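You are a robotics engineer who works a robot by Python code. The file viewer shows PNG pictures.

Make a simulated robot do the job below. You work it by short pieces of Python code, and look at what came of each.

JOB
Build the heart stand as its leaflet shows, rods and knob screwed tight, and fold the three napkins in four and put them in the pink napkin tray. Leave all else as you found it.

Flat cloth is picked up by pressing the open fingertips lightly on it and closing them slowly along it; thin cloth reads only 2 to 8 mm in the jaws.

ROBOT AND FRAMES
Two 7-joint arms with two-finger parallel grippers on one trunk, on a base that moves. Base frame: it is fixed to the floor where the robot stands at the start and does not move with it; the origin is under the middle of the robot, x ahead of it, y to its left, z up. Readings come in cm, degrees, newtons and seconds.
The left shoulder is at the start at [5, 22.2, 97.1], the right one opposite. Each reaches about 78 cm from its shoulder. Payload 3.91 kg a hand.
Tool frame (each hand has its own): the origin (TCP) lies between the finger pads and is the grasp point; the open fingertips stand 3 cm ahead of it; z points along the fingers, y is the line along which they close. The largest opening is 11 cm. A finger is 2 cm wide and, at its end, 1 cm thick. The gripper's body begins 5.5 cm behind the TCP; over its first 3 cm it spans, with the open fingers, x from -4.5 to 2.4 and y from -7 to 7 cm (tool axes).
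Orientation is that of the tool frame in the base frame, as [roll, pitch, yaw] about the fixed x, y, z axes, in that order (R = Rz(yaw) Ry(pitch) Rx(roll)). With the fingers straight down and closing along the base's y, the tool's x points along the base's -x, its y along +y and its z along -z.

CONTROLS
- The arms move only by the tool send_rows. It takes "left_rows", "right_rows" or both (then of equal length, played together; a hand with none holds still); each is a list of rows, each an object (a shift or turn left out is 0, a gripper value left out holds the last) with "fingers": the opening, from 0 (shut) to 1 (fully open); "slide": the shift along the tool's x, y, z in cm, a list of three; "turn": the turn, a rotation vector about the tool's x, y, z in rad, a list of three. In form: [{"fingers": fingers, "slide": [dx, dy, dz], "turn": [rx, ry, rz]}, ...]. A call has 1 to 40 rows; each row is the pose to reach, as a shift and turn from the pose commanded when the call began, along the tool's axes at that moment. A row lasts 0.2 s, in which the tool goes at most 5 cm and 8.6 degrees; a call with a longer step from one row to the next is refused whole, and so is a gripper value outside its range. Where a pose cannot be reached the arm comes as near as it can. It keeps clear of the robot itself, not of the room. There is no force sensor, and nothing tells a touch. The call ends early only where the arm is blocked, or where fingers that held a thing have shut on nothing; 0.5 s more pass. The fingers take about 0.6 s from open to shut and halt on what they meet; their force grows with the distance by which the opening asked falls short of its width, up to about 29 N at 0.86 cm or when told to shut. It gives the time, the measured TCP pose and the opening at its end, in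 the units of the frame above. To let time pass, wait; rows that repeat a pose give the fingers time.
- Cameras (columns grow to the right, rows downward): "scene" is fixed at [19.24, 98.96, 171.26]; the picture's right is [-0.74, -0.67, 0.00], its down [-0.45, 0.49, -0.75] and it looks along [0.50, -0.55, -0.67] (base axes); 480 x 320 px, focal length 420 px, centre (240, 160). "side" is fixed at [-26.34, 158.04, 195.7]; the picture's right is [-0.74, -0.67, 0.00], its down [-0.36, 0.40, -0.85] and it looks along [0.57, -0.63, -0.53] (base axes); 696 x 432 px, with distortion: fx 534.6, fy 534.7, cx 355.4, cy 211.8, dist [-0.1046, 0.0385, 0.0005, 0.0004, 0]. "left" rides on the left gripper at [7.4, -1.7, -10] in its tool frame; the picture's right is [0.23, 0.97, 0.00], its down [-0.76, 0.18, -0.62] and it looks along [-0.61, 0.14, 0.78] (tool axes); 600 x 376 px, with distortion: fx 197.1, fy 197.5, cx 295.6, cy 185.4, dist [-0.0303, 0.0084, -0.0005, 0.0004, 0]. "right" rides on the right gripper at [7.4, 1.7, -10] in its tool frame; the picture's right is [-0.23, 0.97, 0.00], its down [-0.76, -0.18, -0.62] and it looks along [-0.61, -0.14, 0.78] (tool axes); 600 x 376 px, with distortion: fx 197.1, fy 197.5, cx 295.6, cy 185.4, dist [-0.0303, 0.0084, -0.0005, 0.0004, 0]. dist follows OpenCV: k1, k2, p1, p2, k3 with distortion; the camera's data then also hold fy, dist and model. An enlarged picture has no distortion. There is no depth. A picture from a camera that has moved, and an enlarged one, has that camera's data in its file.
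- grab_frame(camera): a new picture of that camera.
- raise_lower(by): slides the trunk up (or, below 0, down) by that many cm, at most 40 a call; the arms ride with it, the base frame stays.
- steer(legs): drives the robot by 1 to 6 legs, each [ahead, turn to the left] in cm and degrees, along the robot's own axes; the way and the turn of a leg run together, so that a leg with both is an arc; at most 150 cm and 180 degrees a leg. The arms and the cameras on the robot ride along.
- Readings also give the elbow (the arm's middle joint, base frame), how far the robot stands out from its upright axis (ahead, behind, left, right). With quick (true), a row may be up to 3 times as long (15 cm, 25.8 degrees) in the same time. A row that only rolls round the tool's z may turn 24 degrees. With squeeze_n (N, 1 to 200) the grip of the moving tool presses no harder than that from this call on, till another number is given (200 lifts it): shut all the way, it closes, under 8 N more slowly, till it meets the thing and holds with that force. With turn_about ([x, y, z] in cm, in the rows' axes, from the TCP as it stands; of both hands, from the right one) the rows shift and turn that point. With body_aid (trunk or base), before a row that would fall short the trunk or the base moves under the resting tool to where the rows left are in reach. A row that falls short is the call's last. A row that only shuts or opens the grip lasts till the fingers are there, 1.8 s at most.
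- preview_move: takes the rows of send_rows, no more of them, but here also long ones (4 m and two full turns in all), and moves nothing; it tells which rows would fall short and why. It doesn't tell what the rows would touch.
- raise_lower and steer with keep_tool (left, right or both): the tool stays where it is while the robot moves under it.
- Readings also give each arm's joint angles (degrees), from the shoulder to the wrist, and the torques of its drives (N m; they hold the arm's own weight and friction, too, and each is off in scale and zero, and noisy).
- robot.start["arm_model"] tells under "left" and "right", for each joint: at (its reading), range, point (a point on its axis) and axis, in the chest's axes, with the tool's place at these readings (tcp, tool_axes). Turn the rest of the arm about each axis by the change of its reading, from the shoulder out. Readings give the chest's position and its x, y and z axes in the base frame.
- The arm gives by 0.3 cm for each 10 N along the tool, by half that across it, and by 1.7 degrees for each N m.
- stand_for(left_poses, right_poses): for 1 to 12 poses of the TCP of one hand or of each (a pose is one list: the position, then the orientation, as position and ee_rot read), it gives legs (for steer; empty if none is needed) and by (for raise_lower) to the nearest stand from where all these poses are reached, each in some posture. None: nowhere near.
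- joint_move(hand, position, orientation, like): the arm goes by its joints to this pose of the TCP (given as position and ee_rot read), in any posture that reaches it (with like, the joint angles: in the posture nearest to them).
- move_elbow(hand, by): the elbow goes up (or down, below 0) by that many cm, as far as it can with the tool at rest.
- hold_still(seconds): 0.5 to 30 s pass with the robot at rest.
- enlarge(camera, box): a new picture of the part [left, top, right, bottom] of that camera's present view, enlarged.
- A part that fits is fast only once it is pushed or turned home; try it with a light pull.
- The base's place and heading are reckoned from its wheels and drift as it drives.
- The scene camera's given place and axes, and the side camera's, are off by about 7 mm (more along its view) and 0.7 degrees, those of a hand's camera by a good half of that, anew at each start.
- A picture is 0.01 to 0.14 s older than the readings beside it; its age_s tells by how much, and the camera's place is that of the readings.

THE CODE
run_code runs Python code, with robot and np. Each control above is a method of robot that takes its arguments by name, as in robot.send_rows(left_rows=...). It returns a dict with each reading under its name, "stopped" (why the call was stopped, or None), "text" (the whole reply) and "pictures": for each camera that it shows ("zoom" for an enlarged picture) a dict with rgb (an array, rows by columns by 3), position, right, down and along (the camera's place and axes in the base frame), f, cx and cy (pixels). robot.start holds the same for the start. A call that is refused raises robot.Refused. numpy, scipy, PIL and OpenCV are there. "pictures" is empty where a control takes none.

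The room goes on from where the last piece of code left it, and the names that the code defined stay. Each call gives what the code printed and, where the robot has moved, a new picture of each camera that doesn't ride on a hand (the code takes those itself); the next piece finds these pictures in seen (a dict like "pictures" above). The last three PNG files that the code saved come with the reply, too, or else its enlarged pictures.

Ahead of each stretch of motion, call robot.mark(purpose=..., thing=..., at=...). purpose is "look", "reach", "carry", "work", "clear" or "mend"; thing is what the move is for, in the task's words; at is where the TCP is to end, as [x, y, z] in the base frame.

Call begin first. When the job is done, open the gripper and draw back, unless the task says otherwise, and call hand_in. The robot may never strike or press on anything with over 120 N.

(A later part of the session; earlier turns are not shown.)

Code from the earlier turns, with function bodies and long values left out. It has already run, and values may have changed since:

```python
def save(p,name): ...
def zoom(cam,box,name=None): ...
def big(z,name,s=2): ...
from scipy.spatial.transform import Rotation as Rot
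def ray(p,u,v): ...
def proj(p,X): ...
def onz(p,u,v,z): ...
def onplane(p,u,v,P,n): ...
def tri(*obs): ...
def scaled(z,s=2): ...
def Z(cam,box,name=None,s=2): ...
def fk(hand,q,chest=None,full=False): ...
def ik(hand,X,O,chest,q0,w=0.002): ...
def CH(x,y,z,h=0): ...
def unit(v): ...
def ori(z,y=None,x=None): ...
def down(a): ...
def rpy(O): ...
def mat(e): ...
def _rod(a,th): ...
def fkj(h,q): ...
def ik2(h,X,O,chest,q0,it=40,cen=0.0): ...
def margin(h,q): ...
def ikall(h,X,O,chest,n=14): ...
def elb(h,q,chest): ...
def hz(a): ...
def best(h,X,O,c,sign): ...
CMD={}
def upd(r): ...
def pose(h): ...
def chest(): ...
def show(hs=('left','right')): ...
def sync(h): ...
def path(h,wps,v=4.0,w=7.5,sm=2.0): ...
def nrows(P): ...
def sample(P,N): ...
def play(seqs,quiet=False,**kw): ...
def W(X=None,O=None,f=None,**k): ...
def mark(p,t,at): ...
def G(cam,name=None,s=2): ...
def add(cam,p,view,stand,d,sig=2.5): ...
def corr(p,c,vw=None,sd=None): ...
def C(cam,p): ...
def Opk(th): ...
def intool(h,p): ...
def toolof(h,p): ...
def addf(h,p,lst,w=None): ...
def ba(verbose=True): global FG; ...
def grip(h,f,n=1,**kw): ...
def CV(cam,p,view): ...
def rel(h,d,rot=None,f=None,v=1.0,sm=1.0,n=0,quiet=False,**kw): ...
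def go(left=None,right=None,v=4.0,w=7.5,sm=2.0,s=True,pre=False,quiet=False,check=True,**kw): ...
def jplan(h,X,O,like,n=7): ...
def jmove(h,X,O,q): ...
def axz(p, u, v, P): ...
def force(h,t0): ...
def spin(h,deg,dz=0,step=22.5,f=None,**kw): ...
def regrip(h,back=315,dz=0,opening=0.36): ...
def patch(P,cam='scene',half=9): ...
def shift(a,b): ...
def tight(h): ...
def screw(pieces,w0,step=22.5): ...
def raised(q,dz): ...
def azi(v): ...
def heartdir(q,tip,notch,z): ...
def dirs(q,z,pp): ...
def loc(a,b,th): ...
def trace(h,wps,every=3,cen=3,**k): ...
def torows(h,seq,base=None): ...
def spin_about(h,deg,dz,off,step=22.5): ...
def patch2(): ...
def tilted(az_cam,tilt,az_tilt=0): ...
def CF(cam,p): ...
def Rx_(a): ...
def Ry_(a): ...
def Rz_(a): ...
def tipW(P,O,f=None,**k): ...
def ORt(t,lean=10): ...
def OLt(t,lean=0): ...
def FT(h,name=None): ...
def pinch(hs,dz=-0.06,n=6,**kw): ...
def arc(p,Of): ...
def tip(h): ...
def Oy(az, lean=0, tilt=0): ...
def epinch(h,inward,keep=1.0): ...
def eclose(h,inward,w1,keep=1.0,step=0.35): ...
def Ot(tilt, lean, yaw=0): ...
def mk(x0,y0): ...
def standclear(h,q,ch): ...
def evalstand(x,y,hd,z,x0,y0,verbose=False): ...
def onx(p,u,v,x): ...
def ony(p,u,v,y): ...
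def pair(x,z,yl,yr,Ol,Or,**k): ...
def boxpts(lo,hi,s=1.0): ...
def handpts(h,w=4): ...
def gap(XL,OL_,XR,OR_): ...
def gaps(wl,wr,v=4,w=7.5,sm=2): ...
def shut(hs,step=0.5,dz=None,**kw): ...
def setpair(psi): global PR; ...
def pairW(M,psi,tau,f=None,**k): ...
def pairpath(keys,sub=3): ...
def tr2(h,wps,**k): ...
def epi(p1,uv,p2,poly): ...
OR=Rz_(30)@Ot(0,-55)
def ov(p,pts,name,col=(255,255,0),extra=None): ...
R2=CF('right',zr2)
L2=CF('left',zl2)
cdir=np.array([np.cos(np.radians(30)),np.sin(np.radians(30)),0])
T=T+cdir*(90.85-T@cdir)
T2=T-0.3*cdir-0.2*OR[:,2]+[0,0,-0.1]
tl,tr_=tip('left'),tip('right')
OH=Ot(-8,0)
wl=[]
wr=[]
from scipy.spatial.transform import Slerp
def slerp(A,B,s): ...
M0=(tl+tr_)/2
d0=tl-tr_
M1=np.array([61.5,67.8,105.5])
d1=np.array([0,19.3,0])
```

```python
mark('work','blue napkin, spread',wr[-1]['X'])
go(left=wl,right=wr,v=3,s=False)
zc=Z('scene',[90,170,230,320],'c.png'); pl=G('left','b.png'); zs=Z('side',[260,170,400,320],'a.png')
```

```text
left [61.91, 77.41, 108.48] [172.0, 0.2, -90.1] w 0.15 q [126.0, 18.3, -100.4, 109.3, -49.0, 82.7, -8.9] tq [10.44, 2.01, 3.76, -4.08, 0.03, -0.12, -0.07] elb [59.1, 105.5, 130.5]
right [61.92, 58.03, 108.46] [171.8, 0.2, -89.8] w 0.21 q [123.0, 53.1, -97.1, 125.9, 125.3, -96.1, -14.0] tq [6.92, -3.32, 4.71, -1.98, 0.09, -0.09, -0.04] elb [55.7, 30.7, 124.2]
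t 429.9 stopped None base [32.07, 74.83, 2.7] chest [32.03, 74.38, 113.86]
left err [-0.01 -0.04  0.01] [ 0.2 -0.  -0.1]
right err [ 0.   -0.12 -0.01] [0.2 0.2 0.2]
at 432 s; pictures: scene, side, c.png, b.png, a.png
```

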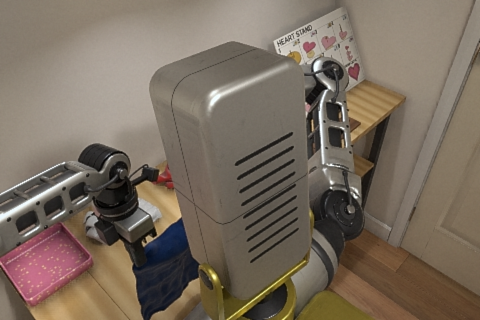

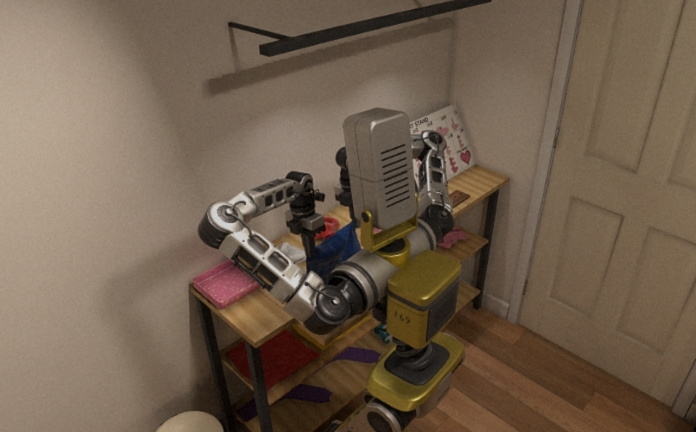

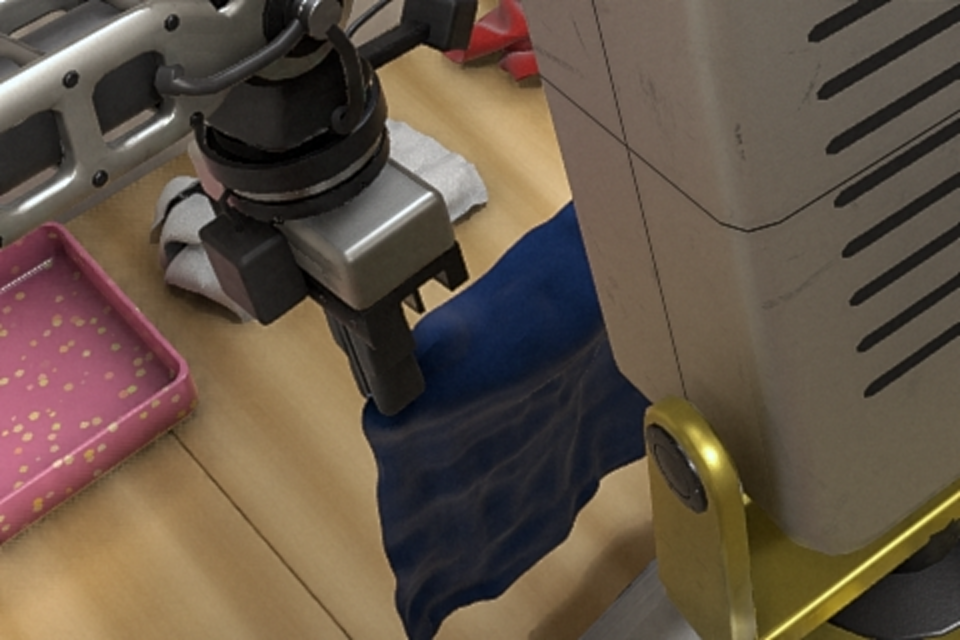

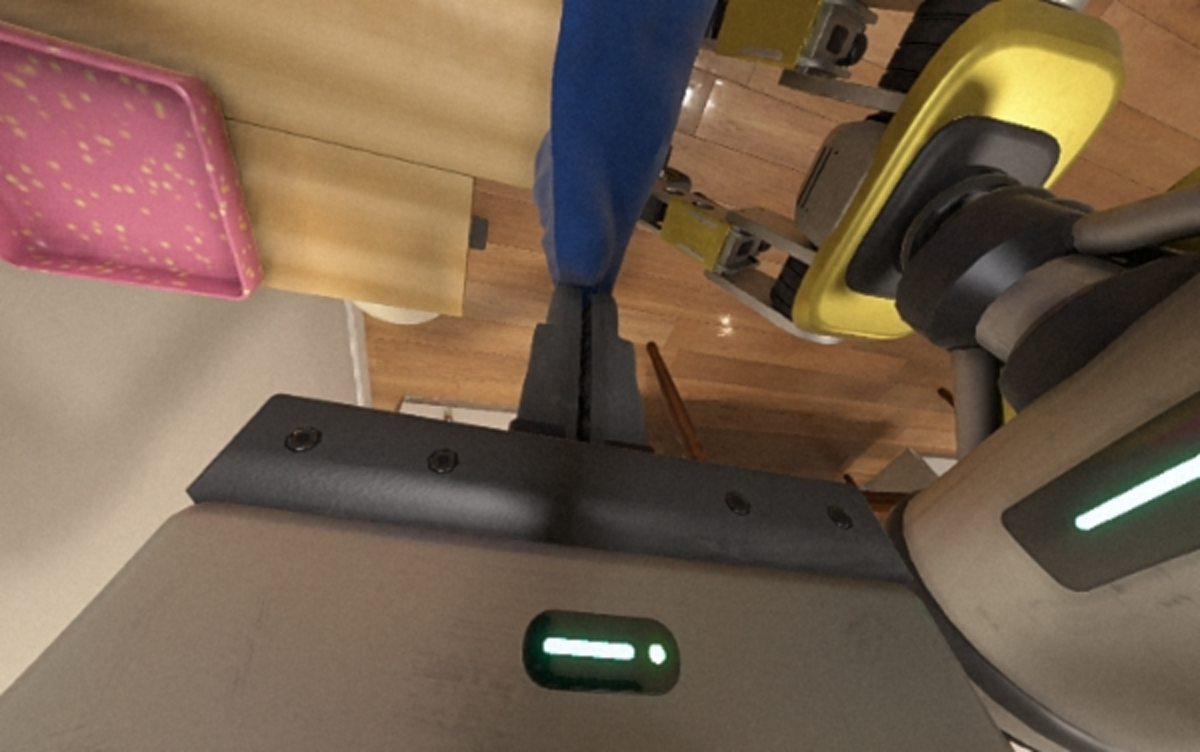

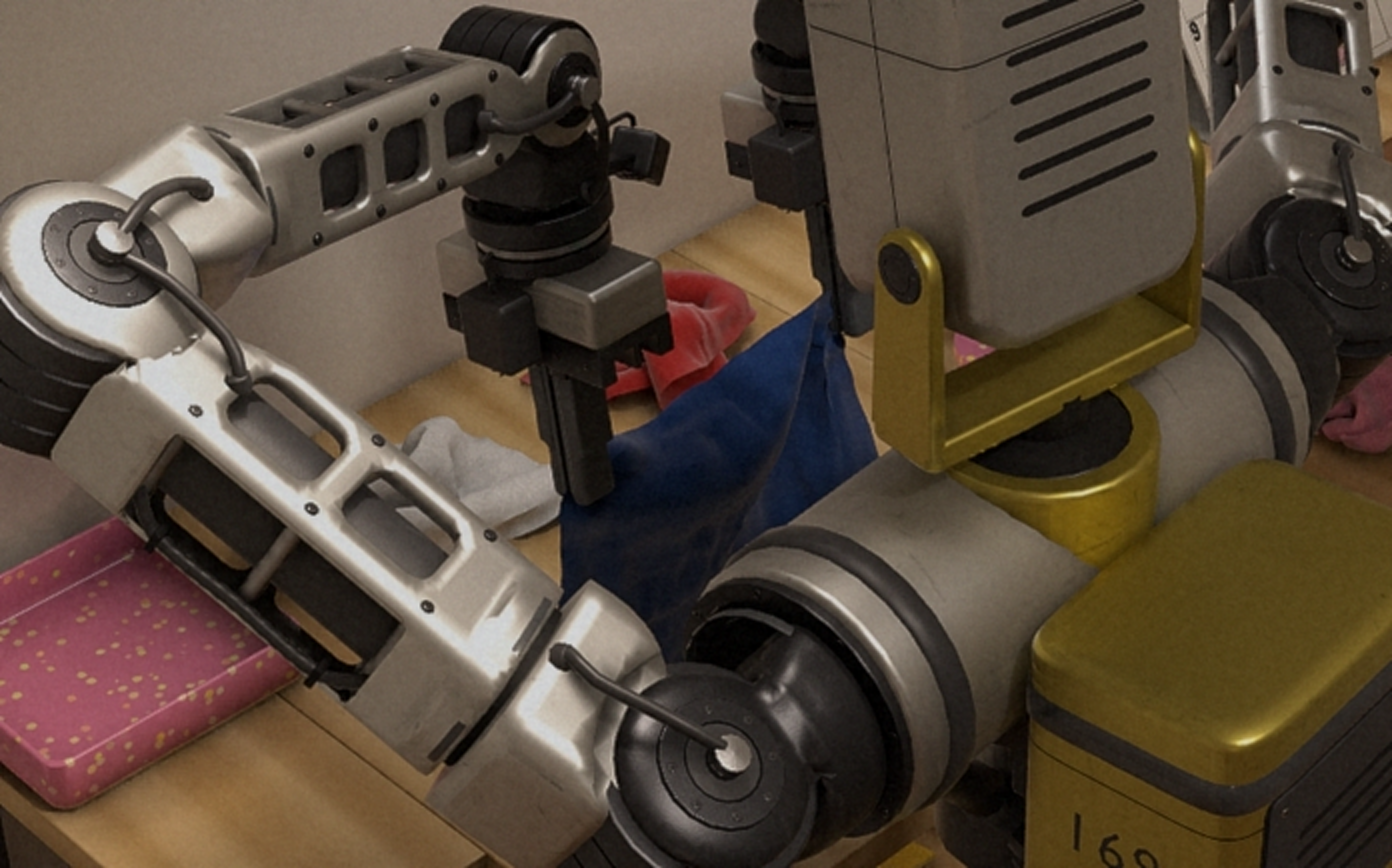

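```python
zl=Z('left',[200,0,400,170],'b.png'); zr=Z('right',[200,60,400,220],'a.png'); zc=Z('scene',[110,240,210,320],'c.png')
```

```text
at 432 s; pictures: b.png, a.png, c.png
```

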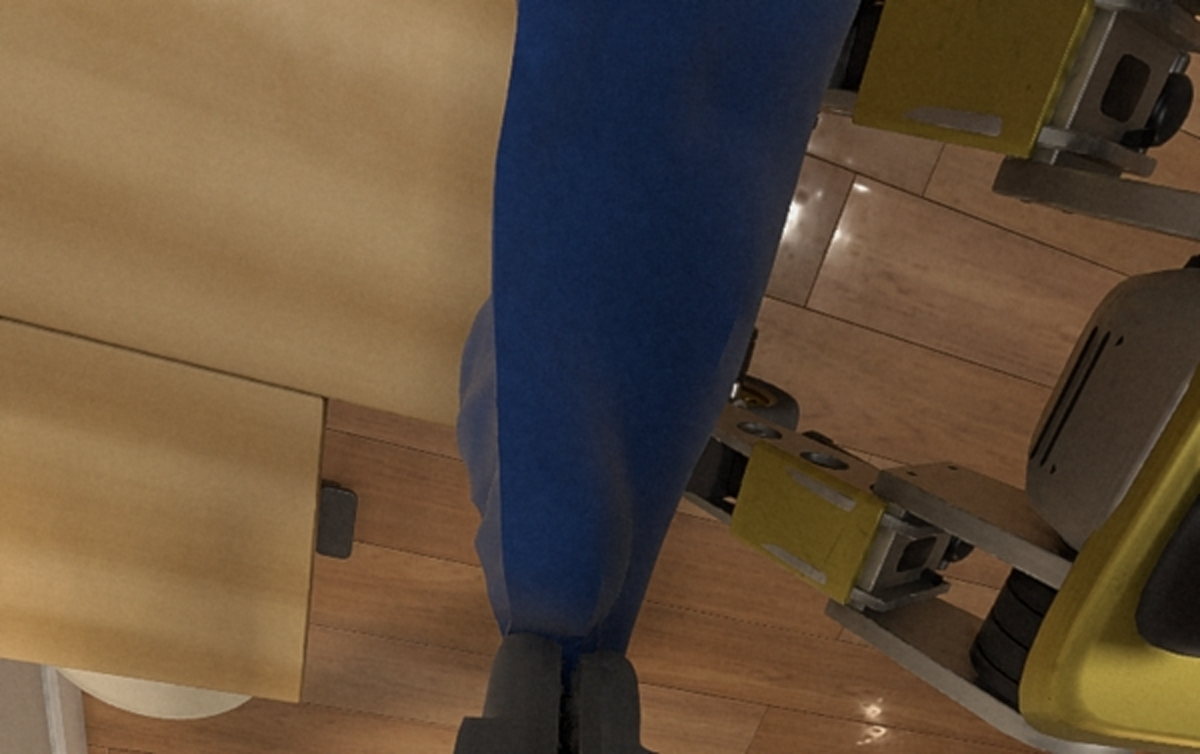

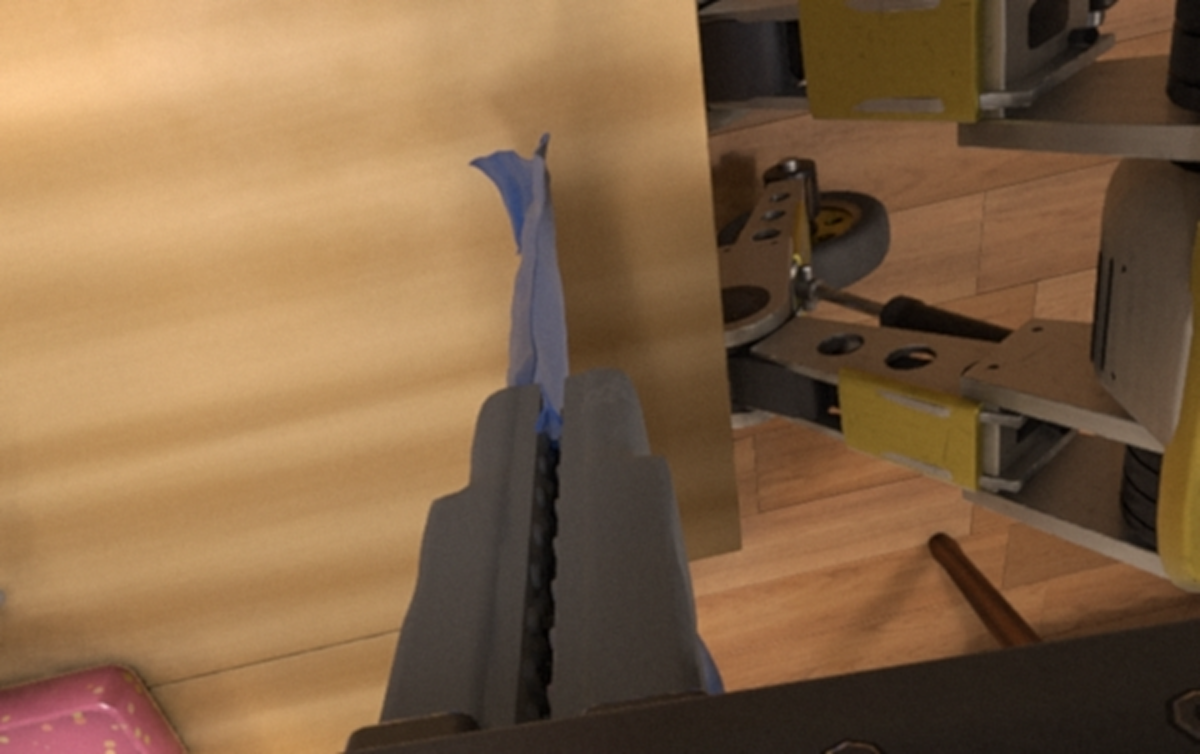

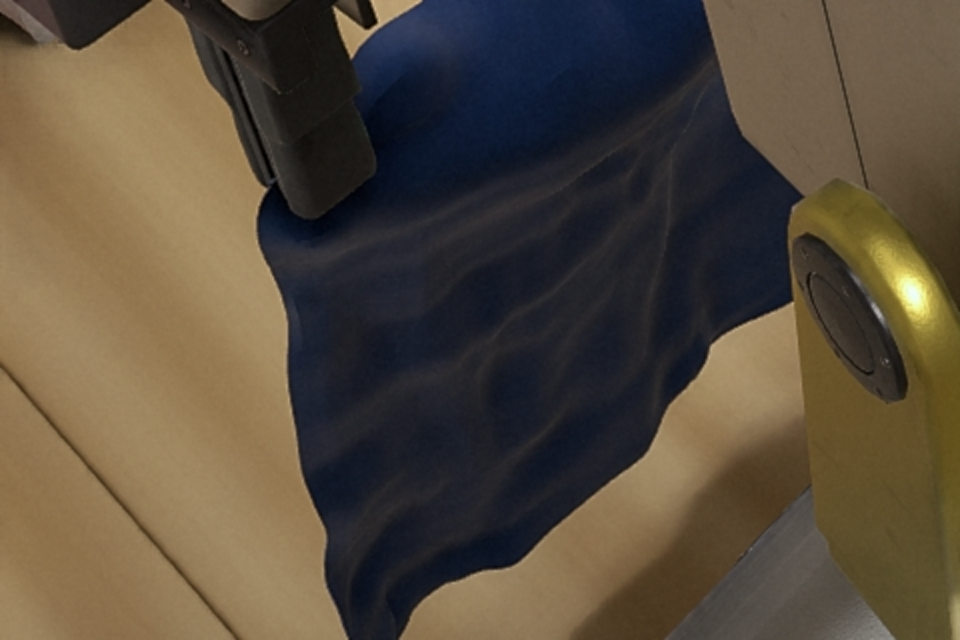

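```python
S_=CF('scene',zc); R_=CF('right',zr); L=CF('left',zl)
for uv in [(260,215),(290,340),(325,530),(345,630),(400,630),(440,585),(515,567),(640,460),(710,345),(790,302)]: print(uv,onx(S_,*uv,61.5))
for uv in [(545,135),(472,162)]: print([onz(R_,*uv,z).round(1) for z in (82,83,84,85)])
for uv in [(505,630),(497,400),(495,170),(518,5)]: print([onz(L,*uv,z).round(1) for z in (104.5,105.5,106.5)])
```

```text
(260, 215) [ 61.5   78.77 106.02]
(290, 340) [ 61.5   78.98 101.12]
(325, 530) [61.5  79.58 93.17]
(345, 630) [61.5  79.89 88.52]
(400, 630) [61.5  78.47 86.49]
(440, 585) [61.5  77.04 86.9 ]
(515, 567) [61.5  74.8  84.77]
(640, 460) [61.5  70.27 84.54]
(710, 345) [61.5  67.32 86.93]
(790, 302) [61.5  64.34 85.63]
[array([59.4, 58.5, 82. ]), array([59.4, 58.3, 83. ]), array([59.5, 58.1, 84. ]), array([59.5, 57.9, 85. ])]
[array([62.2, 58.7, 82. ]), array([62.2, 58.5, 83. ]), array([62.2, 58.3, 84. ]), array([62.2, 58.1, 85. ])]
[array([ 62.5,  76.8, 104.5]), array([ 62.7,  76.3, 105.5]), array([ 62.8,  75.8, 106.5])]
[array([ 63.3,  73. , 104.5]), array([ 63.4,  72.8, 105.5]), array([ 63.5,  72.5, 106.5])]
[array([ 63.8,  70.3, 104.5]), array([ 63.9,  70.2, 105.5]), array([ 64. ,  70.2, 106.5])]
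[array([ 63.8,  68.7, 104.5]), array([ 63.9,  68.7, 105.5]), array([ 64. ,  68.8, 106.5])]
at 432 s; pictures: none, as the robot has not moved
```

```python
yl,yr=75.9,55.3
P=[(58.3,103.6,-8),(60.5,100.8,-8),(67,95,-4),(73.5,89.4,0)]
wl=[tipW([x,yl,z-0.6],Ot(t,0)) for x,z,t in P]; wr=[tipW([x,yr,z+0.6],Ot(t,0)) for x,z,t in P]
go(left=wl,right=wr,pre=True,v=2); tr2('right',wr); trace('right',wr+[tipW([67,yr,85.6],Ot(7,0)),tipW([62,yr,80.9],Ot(15,0,5))],every=2)
```

```text
15 rows: every row is in reach
right stand clearance 11.8 end q [ 103.   52. -109.  113.   94.  -79.  -27.] 0.0
1 [ 61.2   57.42 108.17] [123.  55. -97. 128. 125. -96. -14.] 0.0 [ 55.  30. 124.]
3 [ 60.73  55.4  105.01] [ 121.   60. -100.  133.  120.  -94.  -15.] 0.0 [ 54.  28. 122.]
5 [65.8 55.3 99.9] [ 113.   58. -106.  127.  107.  -88.  -21.] 0.0 [ 56.  29. 120.]
7 [71.12 55.3  94.95] [ 106.   54. -109.  118.   97.  -81.  -25.] 0.0 [ 58.  30. 118.]
9 [69.7  55.3  90.55] [ 101.   56. -112.  125.   84.  -75.  -19.] 0.0 [ 57.  30. 117.]
11 [63.85 55.26 86.11] [  93.   61. -117.  140.   60.  -72.   -5.] 0.0 [ 55.  28. 114.]
13 [61.23 55.23 83.8 ] [  85.   63. -120.  144.   44.  -72.   -1.] 0.24 [ 54.  28. 112.]
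at 432 s; pictures: scene, side
```

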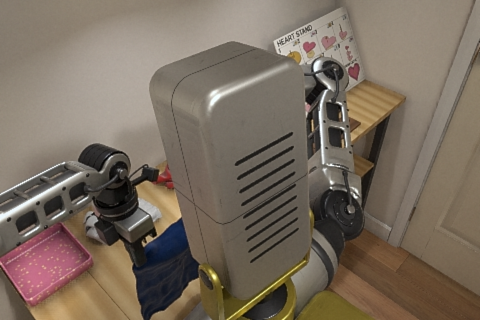

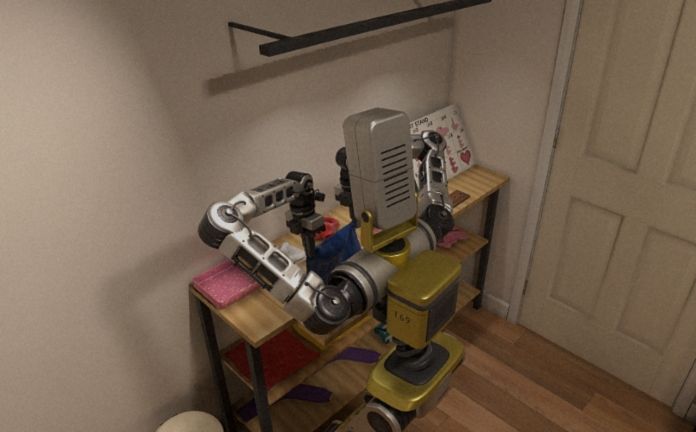

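```python
P=[(59.3,103.6,-8),(61.5,100.8,-8),(68,95,-4),(74.5,89.4,0)]
wl=[tipW([x,yl,z-0.6],Ot(t,0)) for x,z,t in P]; wr=[tipW([x,yr,z+0.6],Ot(t,0)) for x,z,t in P]
mark('work','blue napkin, first fold',wr[-1]['X'])
go(left=wl,right=wr,v=2,s=False)
zl=Z('left',[220,20,480,220],'b.png'); zr=Z('right',[220,20,480,220],'a.png'); zc=Z('scene',[100,220,220,320],'c.png')
```

```text
left [74.57, 75.77, 91.81] [180.0, -0.1, -90.2] w 0.15 q [107.1, 7.8, -116.8, 90.3, -71.6, 66.5, -18.5] tq [13.68, 1.38, 4.26, -2.92, -0.03, -0.06, -0.01] elb [64.4, 100.5, 121.7]
right [74.62, 55.34, 93.03] [-179.6, 0.0, -90.1] w 0.21 q [103.7, 50.7, -110.5, 110.9, 94.4, -77.6, -28.7] tq [10.33, -1.22, 6.03, 0.07, -0.03, -0.05, 0.1] elb [59.1, 31.6, 118.0]
t 435.0 stopped None base [32.07, 74.83, 2.7] chest [32.03, 74.39, 113.81]
left err [ 0.07 -0.13  0.01] [-0.1  0.  -0.2]
right err [0.12 0.04 0.03] [-0.  -0.4 -0.1]
at 435 s; pictures: scene, side, b.png, a.png, c.png
```

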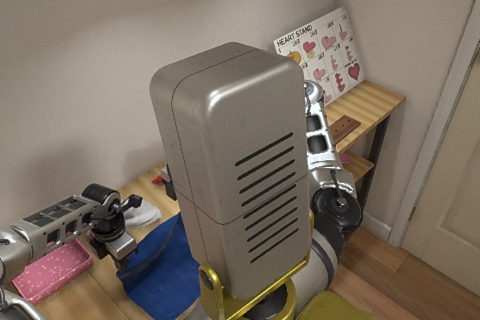

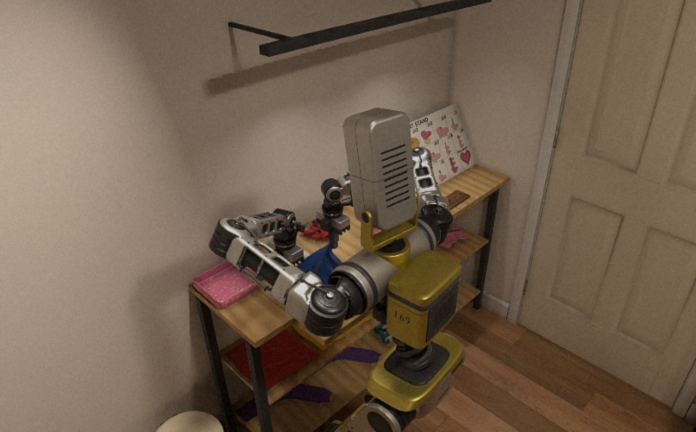

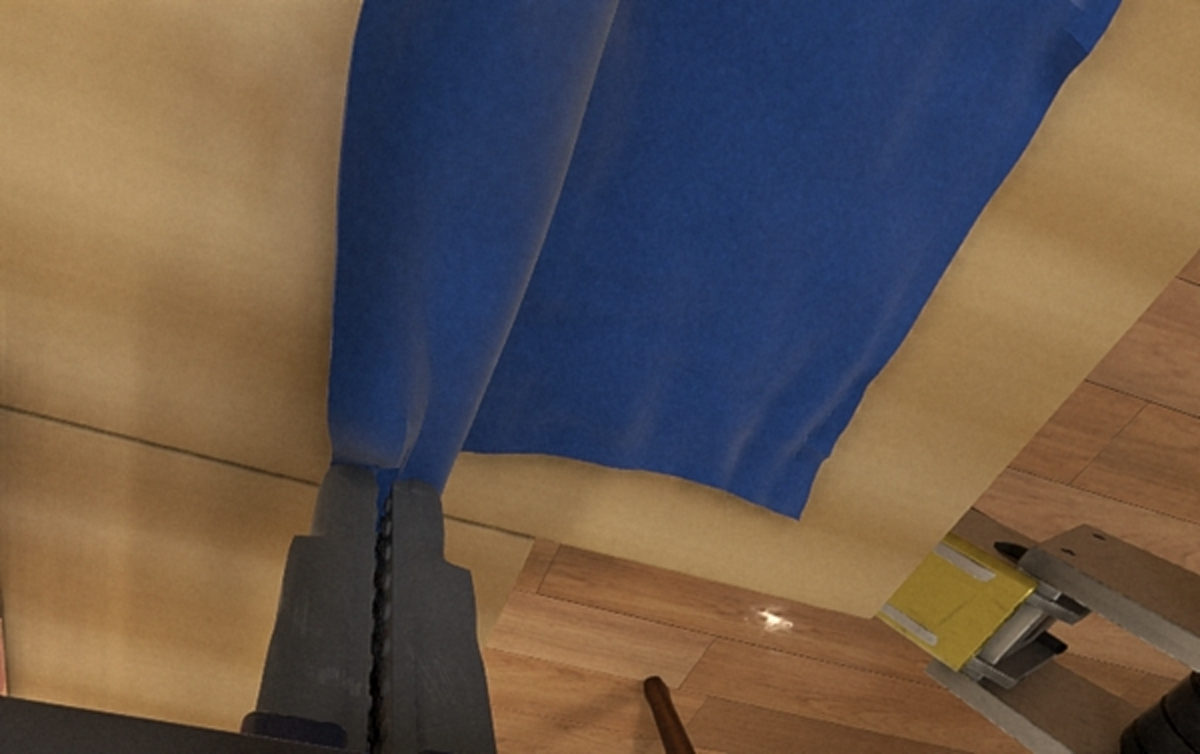

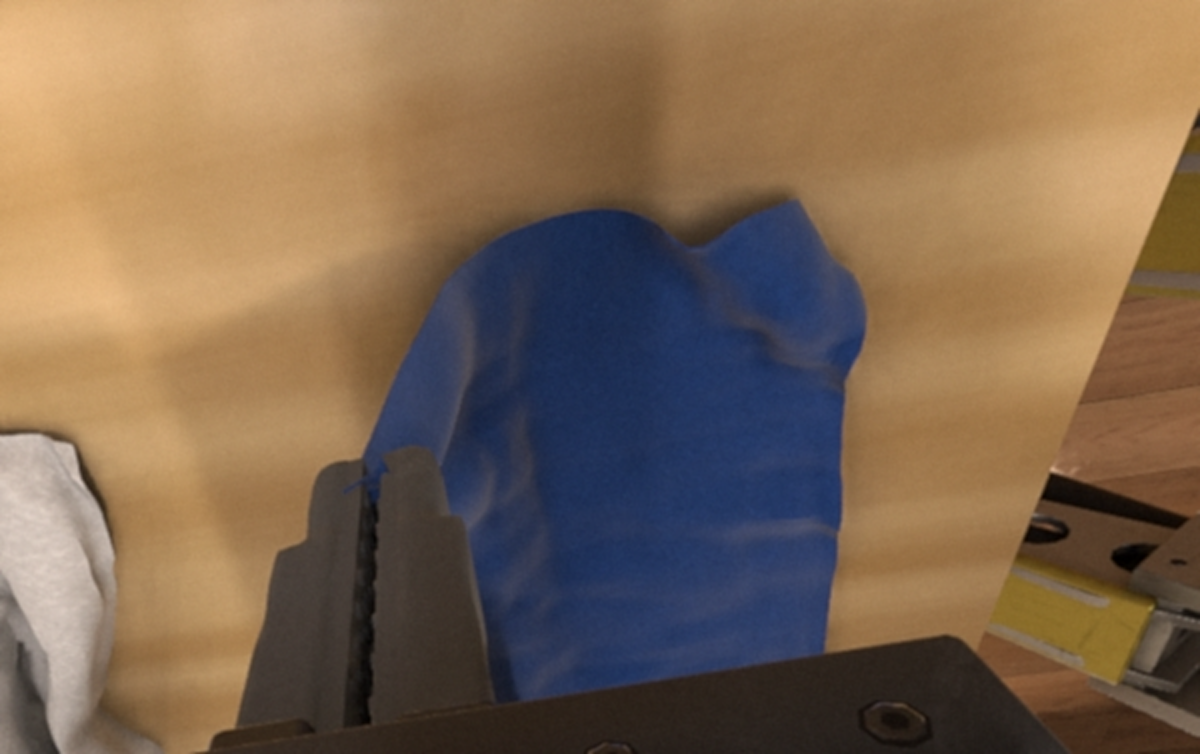

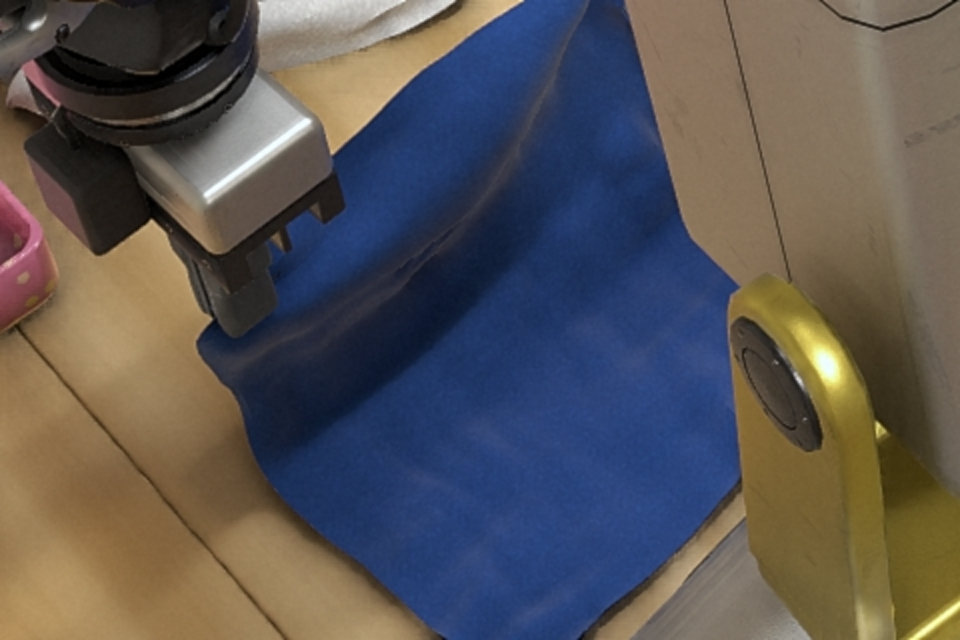

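```python
L,R_=CF('left',zl),CF('right',zr)
for uv in [(800,519),(822,465),(870,382),(975,222),(1075,70),(1115,10),(700,485),(550,455),(470,452)]: print('L',uv,onz(L,*uv,80.3).round(1))
for uv in [(797,200),(835,260),(866,320),(845,385),(840,530),(826,650),(700,247),(600,210),(500,238)]: print('R',uv,onz(R_,*uv,80.3).round(1))
```

```text
L (800, 519) [59.2 77.4 80.3]
L (822, 465) [59.6 75.4 80.3]
L (870, 382) [59.9 72.6 80.3]
L (975, 222) [59.9 68.1 80.3]
L (1075, 70) [59.9 64.8 80.3]
L (1115, 10) [59.9 63.7 80.3]
L (700, 485) [63.2 77.  80.3]
L (550, 455) [68.5 77.1 80.3]
L (470, 452) [71.1 77.6 80.3]
R (797, 200) [62.8 54.  80.3]
R (835, 260) [61.6 55.8 80.3]
R (866, 320) [60.5 57.8 80.3]
R (845, 385) [60.8 59.8 80.3]
R (840, 530) [60.1 65.4 80.3]
R (826, 650) [59.8 71.4 80.3]
R (700, 247) [65.4 54.6 80.3]
R (600, 210) [68.1 53.1 80.3]
R (500, 238) [70.9 53.1 80.3]
at 435 s; pictures: none, as the robot has not moved
```

```python
wl=[tipW([70,75.5,86.2],Ot(12,0)),tipW([64.3,75.4,81.2],Ot(30,0))]; wr=[tipW([69.3,54.9,86.6],Ot(5,0)),tipW([63.3,54.8,81.0],Ot(11,0))]
gaps(wl,wr); mark('work','blue napkin, first fold',wr[-1]['X'])
go(left=wl,right=wr,v=2,s=False)
zl=Z('left',[150,0,450,230],'b.png'); zr=Z('right',[150,40,450,230],'a.png'); zc=Z('scene',[100,220,220,320],'c.png')
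```

```text
gaps [np.float64(5.5), np.float64(5.5), np.float64(5.6), np.float64(5.6), np.float64(5.6), np.float64(5.6), np.float64(5.6)]
left [62.81, 75.4, 83.88] [-150.1, -0.2, -89.8] w 0.18 q [105.0, -7.5, -130.2, 124.6, -127.2, 68.8, 52.3] tq [10.07, 1.98, 3.25, -1.36, -0.24, 0.47, -0.09] elb [64.8, 92.9, 120.2]
right [62.66, 54.81, 84.04] [-169.6, 0.0, -89.9] w 0.21 q [92.3, 60.4, -122.8, 139.7, 55.1, -69.3, -0.1] tq [6.5, -1.31, 3.99, 1.55, -0.02, -0.02, -0.09] elb [55.6, 28.2, 113.5]
t 437.6 stopped None base [32.07, 74.83, 2.7] chest [32.04, 74.4, 113.9]
left err [0.01 0.   0.08] [-0.2  0.1  0.2]
right err [-0.07  0.01  0.1 ] [-0.   0.6  0.1]
at 438 s; pictures: scene, side, b.png, a.png, c.png
```

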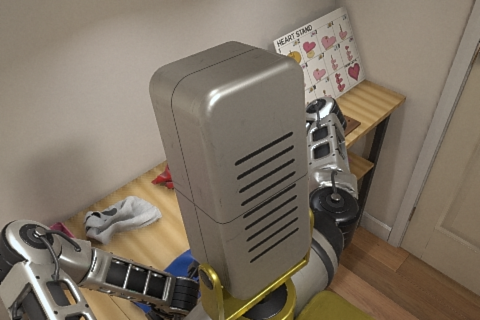

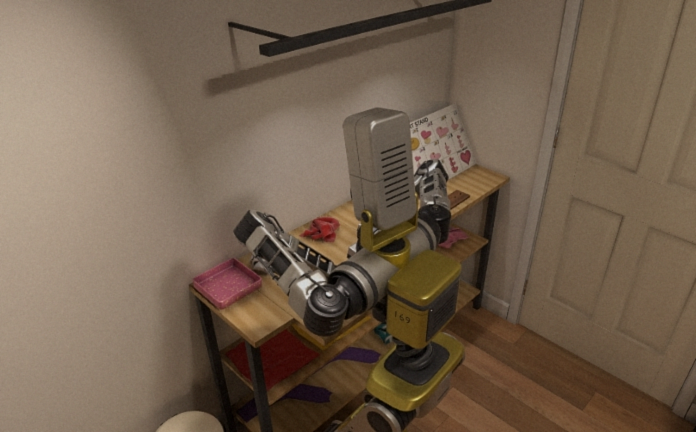

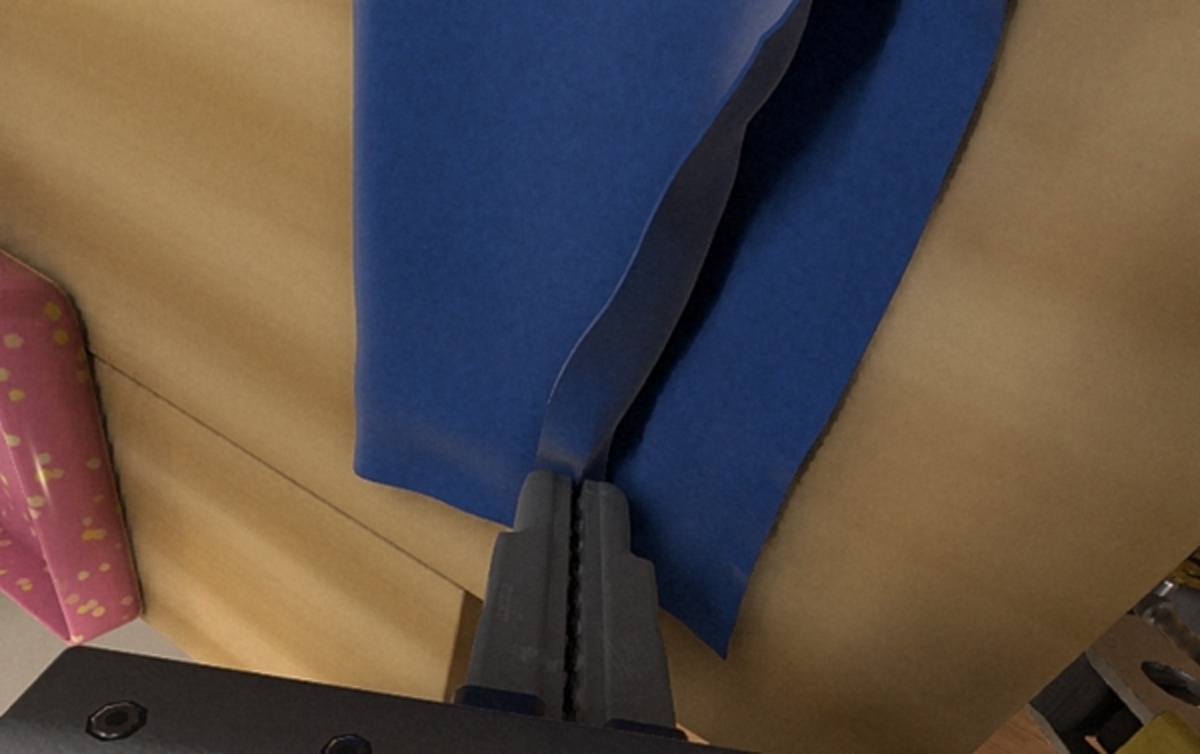

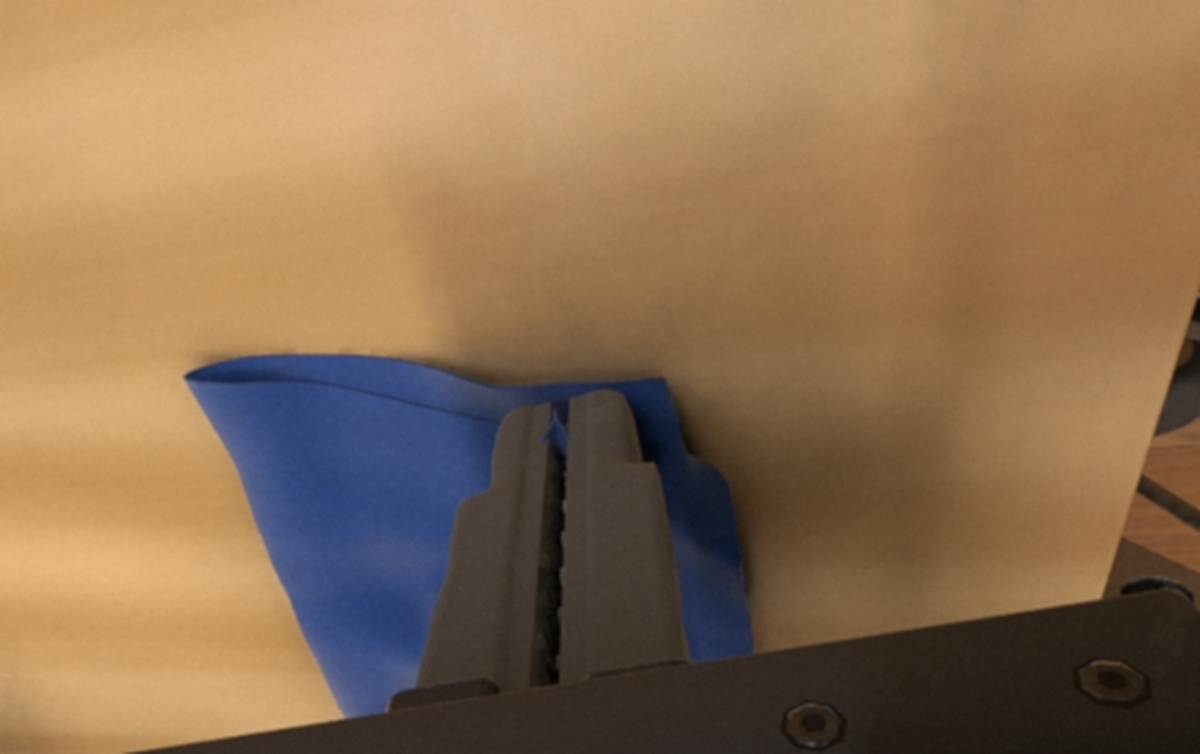

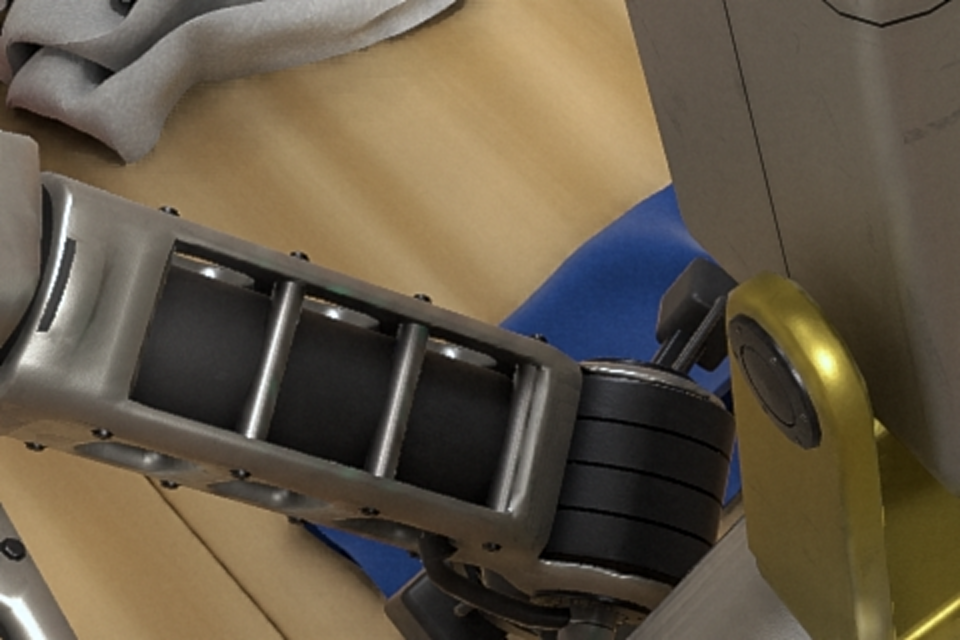

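```python
L,R_=CF('left',zl),CF('right',zr)
for uv in [(725,658),(770,540),(860,360),(950,170),(1005,10),(355,473),(355,250),(355,10),(510,525)]: print('L',uv,onz(L,*uv,80.4).round(1))
for uv in [(185,377),(260,540),(345,715),(300,354),(500,386),(663,378),(690,455),(727,480),(752,650),(500,420)]: print('R',uv,onz(R_,*uv,80.4).round(1))
for uv in [(540,440),(590,325),(680,170),(765,35),(745,130),(670,340)]: print('edge',uv,[onz(L,*uv,z).round(1) for z in (81,82,83)])
```

```text
L (725, 658) [59.5 77.5 80.4]
L (770, 540) [59.8 74.  80.4]
L (860, 360) [59.8 70.  80.4]
L (950, 170) [59.9 67.1 80.4]
L (1005, 10) [60.2 65.3 80.4]
L (355, 473) [72.  78.2 80.4]
L (355, 250) [72.2 71.9 80.4]
L (355, 10) [72.2 67.4 80.4]
L (510, 525) [66.3 77.1 80.4]
R (185, 377) [71.5 52.5 80.4]
R (260, 540) [72.1 56.9 80.4]
R (345, 715) [72.8 63.6 80.4]
R (300, 354) [68.6 52.4 80.4]
R (500, 386) [64.6 53.7 80.4]
R (663, 378) [61.4 54.  80.4]
R (690, 455) [61.1 55.7 80.4]
R (727, 480) [60.4 56.4 80.4]
R (752, 650) [60.3 61.3 80.4]
R (500, 420) [64.8 54.4 80.4]
edge (540, 440) [array([65.6, 74. , 81. ]), array([65.1, 73.5, 82. ]), array([64.6, 73. , 83. ])]
edge (590, 325) [array([65. , 71.2, 81. ]), array([64.5, 70.9, 82. ]), array([64.1, 70.6, 83. ])]
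edge (680, 170) [array([64. , 68.2, 81. ]), array([63.6, 68.1, 82. ]), array([63.2, 68.1, 83. ])]
edge (765, 35) [array([63.3, 66.2, 81. ]), array([62.9, 66.3, 82. ]), array([62.6, 66.4, 83. ])]
edge (745, 130) [array([63.1, 67.4, 81. ]), array([62.8, 67.4, 82. ]), array([62.4, 67.4, 83. ])]
edge (670, 340) [array([63.3, 70.8, 81. ]), array([62.9, 70.6, 82. ]), array([62.6, 70.3, 83. ])]
at 438 s; pictures: none, as the robot has not moved
```

```python
OL_,OR_=Ot(30,0),Ot(11,0)
mark('clear','blue napkin, first fold',[62,65,88])
wl=[tipW([65.0,75.4,81.2],OL_,0,n=2),tipW([64.2,75.4,81.2],OL_,0.14,n=2),tipW([62.0,75.4,81.5],OL_,0.16,n=3),tipW([60.5,75.6,83.5],Ot(25,0),0.2,n=2),tipW([62,76,88.5],Ot(10,5),0.3,n=3)]
wr=[tipW([63.9,54.8,81.0],OR_,0,n=2),tipW([63.2,54.8,81.0],OR_,0.14,n=2),tipW([61.9,54.8,81.5],Ot(8,0),0.16,n=3),tipW([60.8,54.8,83.5],Ot(4,0),0.2,n=2),tipW([61,54.6,88.5],Ot(0,0),0.3,n=3)]
gaps(wl,wr)
go(left=wl,right=wr,sm=0.5,s=False)
zl=Z('left',[150,0,450,230],'b.png'); zr=Z('right',[150,40,450,230],'a.png'); zc=Z('scene',[100,220,220,320],'c.png')
```

```text
gaps [np.float64(5.6), np.float64(5.6), np.float64(5.6), np.float64(5.6), np.float64(5.6), np.float64(5.6), np.float64(5.6), np.float64(5.6), np.float64(5.7), np.float64(5.9), np.float64(6.4), np.float64(7.0), np.float64(7.4), np.float64(7.5)]
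left [61.4, 76.27, 91.4] [-169.9, -5.0, -91.2] w 3.33 q [111.8, 12.0, -116.1, 127.8, -97.8, 59.1, 22.4] tq [11.23, 2.06, 3.6, -2.31, -0.19, 0.02, -0.08] elb [63.3, 102.7, 124.0]
right [60.92, 54.59, 91.45] [-179.6, 0.1, -89.8] w 3.36 q [103.4, 64.3, -113.7, 141.7, 84.1, -78.1, -10.4] tq [5.76, -2.7, 4.7, 0.72, 0.04, -0.02, -0.01] elb [53.8, 27.2, 116.5]
t 441.1 stopped None base [32.07, 74.83, 2.7] chest [32.04, 74.39, 113.87]
left err [-0.08  0.01 -0.04] [-0.08 -0.06 -0.32]
right err [-0.08 -0.01 -0.05] [ 0.1 -0.4  0.2]
at 441 s; pictures: scene, side, b.png, a.png, c.png
```

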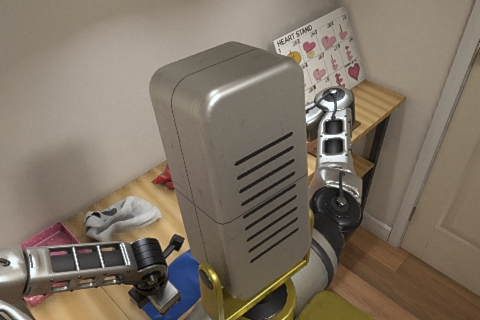

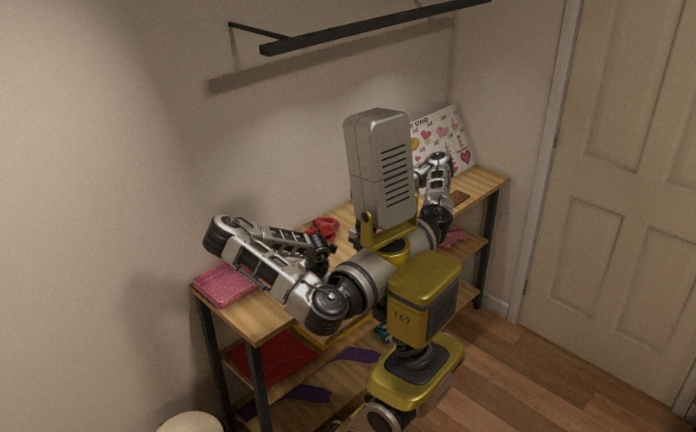

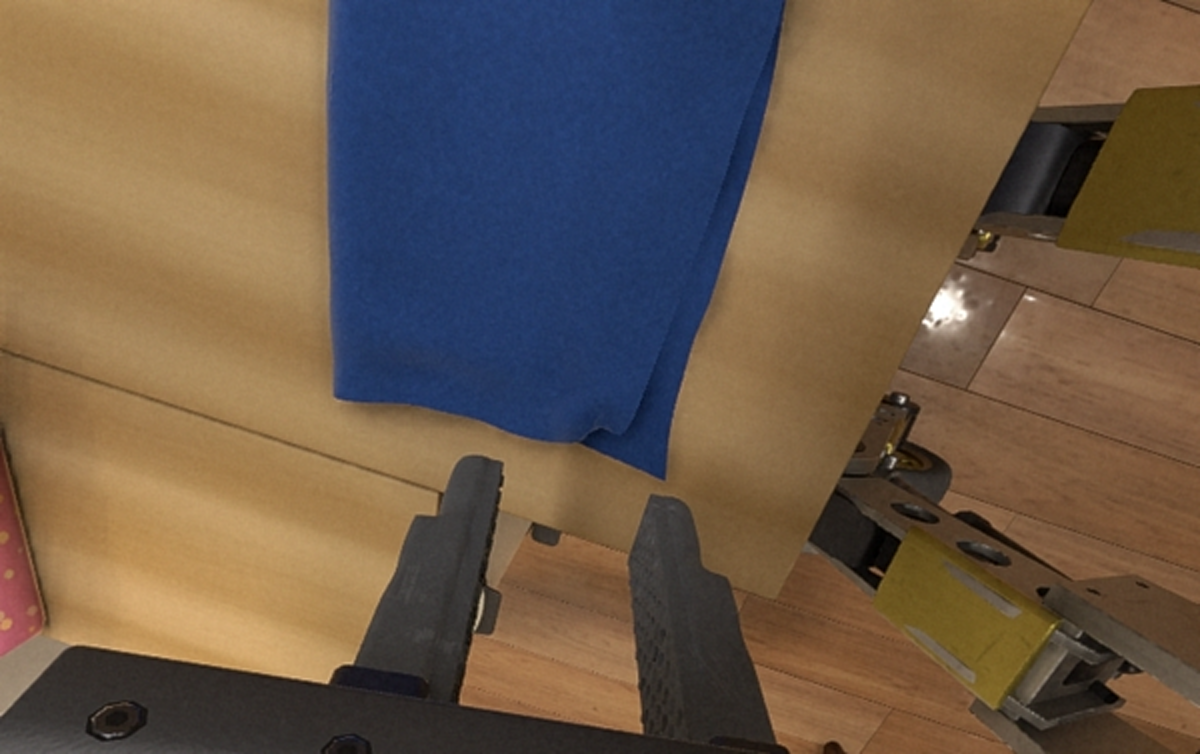

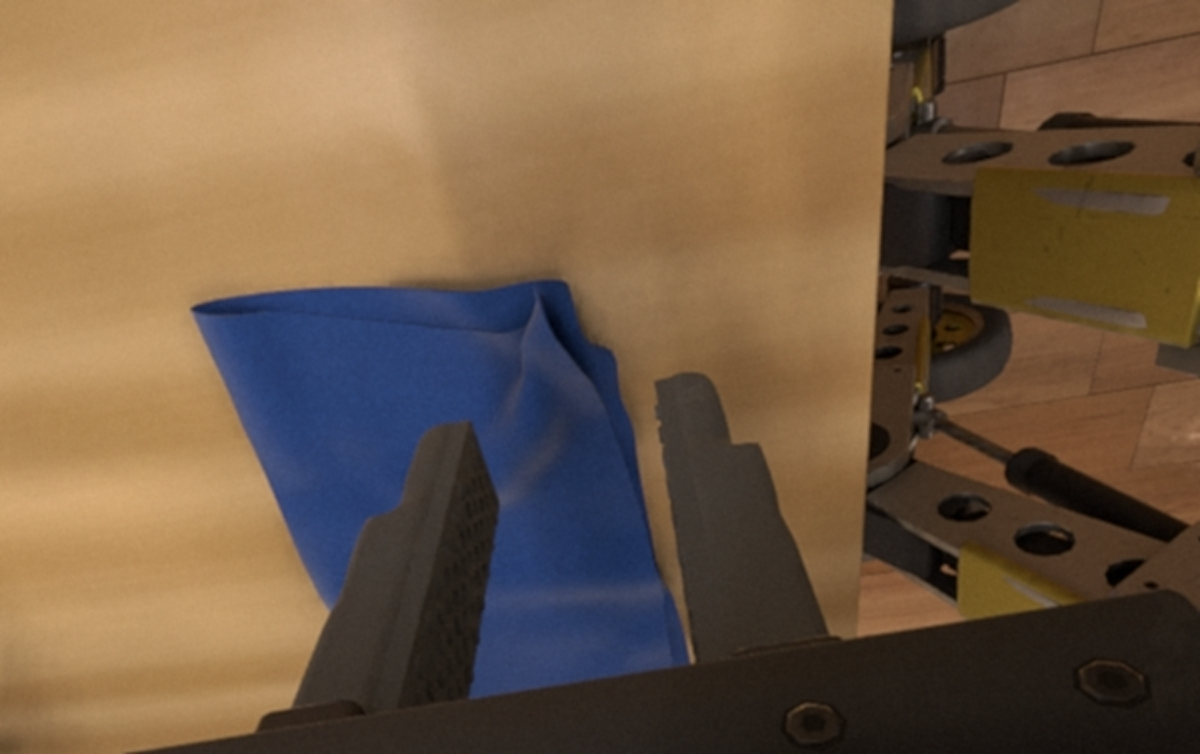

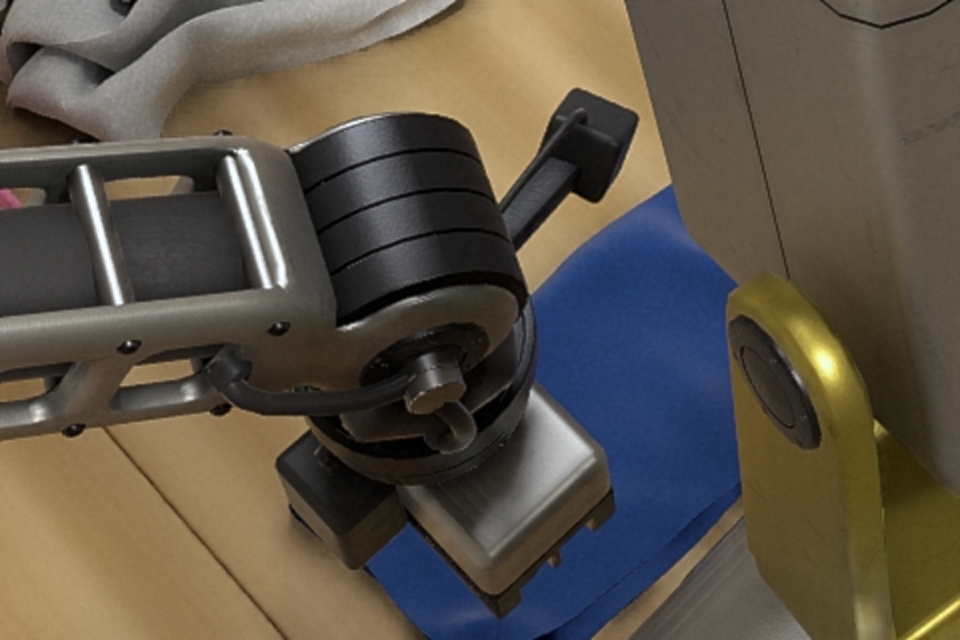

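```python
L,R_=CF('left',zl),CF('right',zr)
for uv in [(667,480),(690,350),(740,200),(785,10)]: print('Lb',uv,onz(L,*uv,80.3).round(1))
for uv in [(620,435),(660,350),(715,195),(775,20),(560,441),(335,398),(330,200),(330,10)]: print('Lt',uv,onz(L,*uv,80.5).round(1))
for uv in [(192,308),(330,605),(565,281),(612,350),(635,440),(688,660)]: print('Rb',uv,onz(R_,*uv,80.3).round(1))
for uv in [(520,335),(640,490),(665,590),(672,660),(350,322)]: print('Rt',uv,onz(R_,*uv,80.5).round(1))
a=Z('left',[290,0,380,90],'a.png'); b=Z('right',[290,140,370,210],'b.png')
```

```text
Lb (667, 480) [59.3 77.4 80.3]
Lb (690, 350) [59.9 72.9 80.3]
Lb (740, 200) [59.8 68.7 80.3]
Lb (785, 10) [60.2 64.6 80.3]
Lt (620, 435) [61.4 76.2 80.5]
Lt (660, 350) [60.9 73.2 80.5]
Lt (715, 195) [60.6 68.8 80.5]
Lt (775, 20) [60.4 64.9 80.5]
Lt (560, 441) [63.4 77.  80.5]
Lt (335, 398) [71.8 77.7 80.5]
Lt (330, 200) [72.1 71.6 80.5]
Lt (330, 10) [72.1 67.1 80.5]
Rb (192, 308) [71.6 52.5 80.3]
Rb (330, 605) [72.4 63.6 80.3]
Rb (565, 281) [61.2 54.  80.3]
Rb (612, 350) [60.3 56.2 80.3]
Rb (635, 440) [60.2 59.2 80.3]
Rb (688, 660) [59.8 69.2 80.3]
Rt (520, 335) [62.7 55.1 80.5]
Rt (640, 490) [60.3 60.9 80.5]
Rt (665, 590) [60.2 65.3 80.5]
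Rt (672, 660) [60.4 68.9 80.5]
Rt (350, 322) [67.3 53.7 80.5]
at 441 s; pictures: a.png, b.png
```

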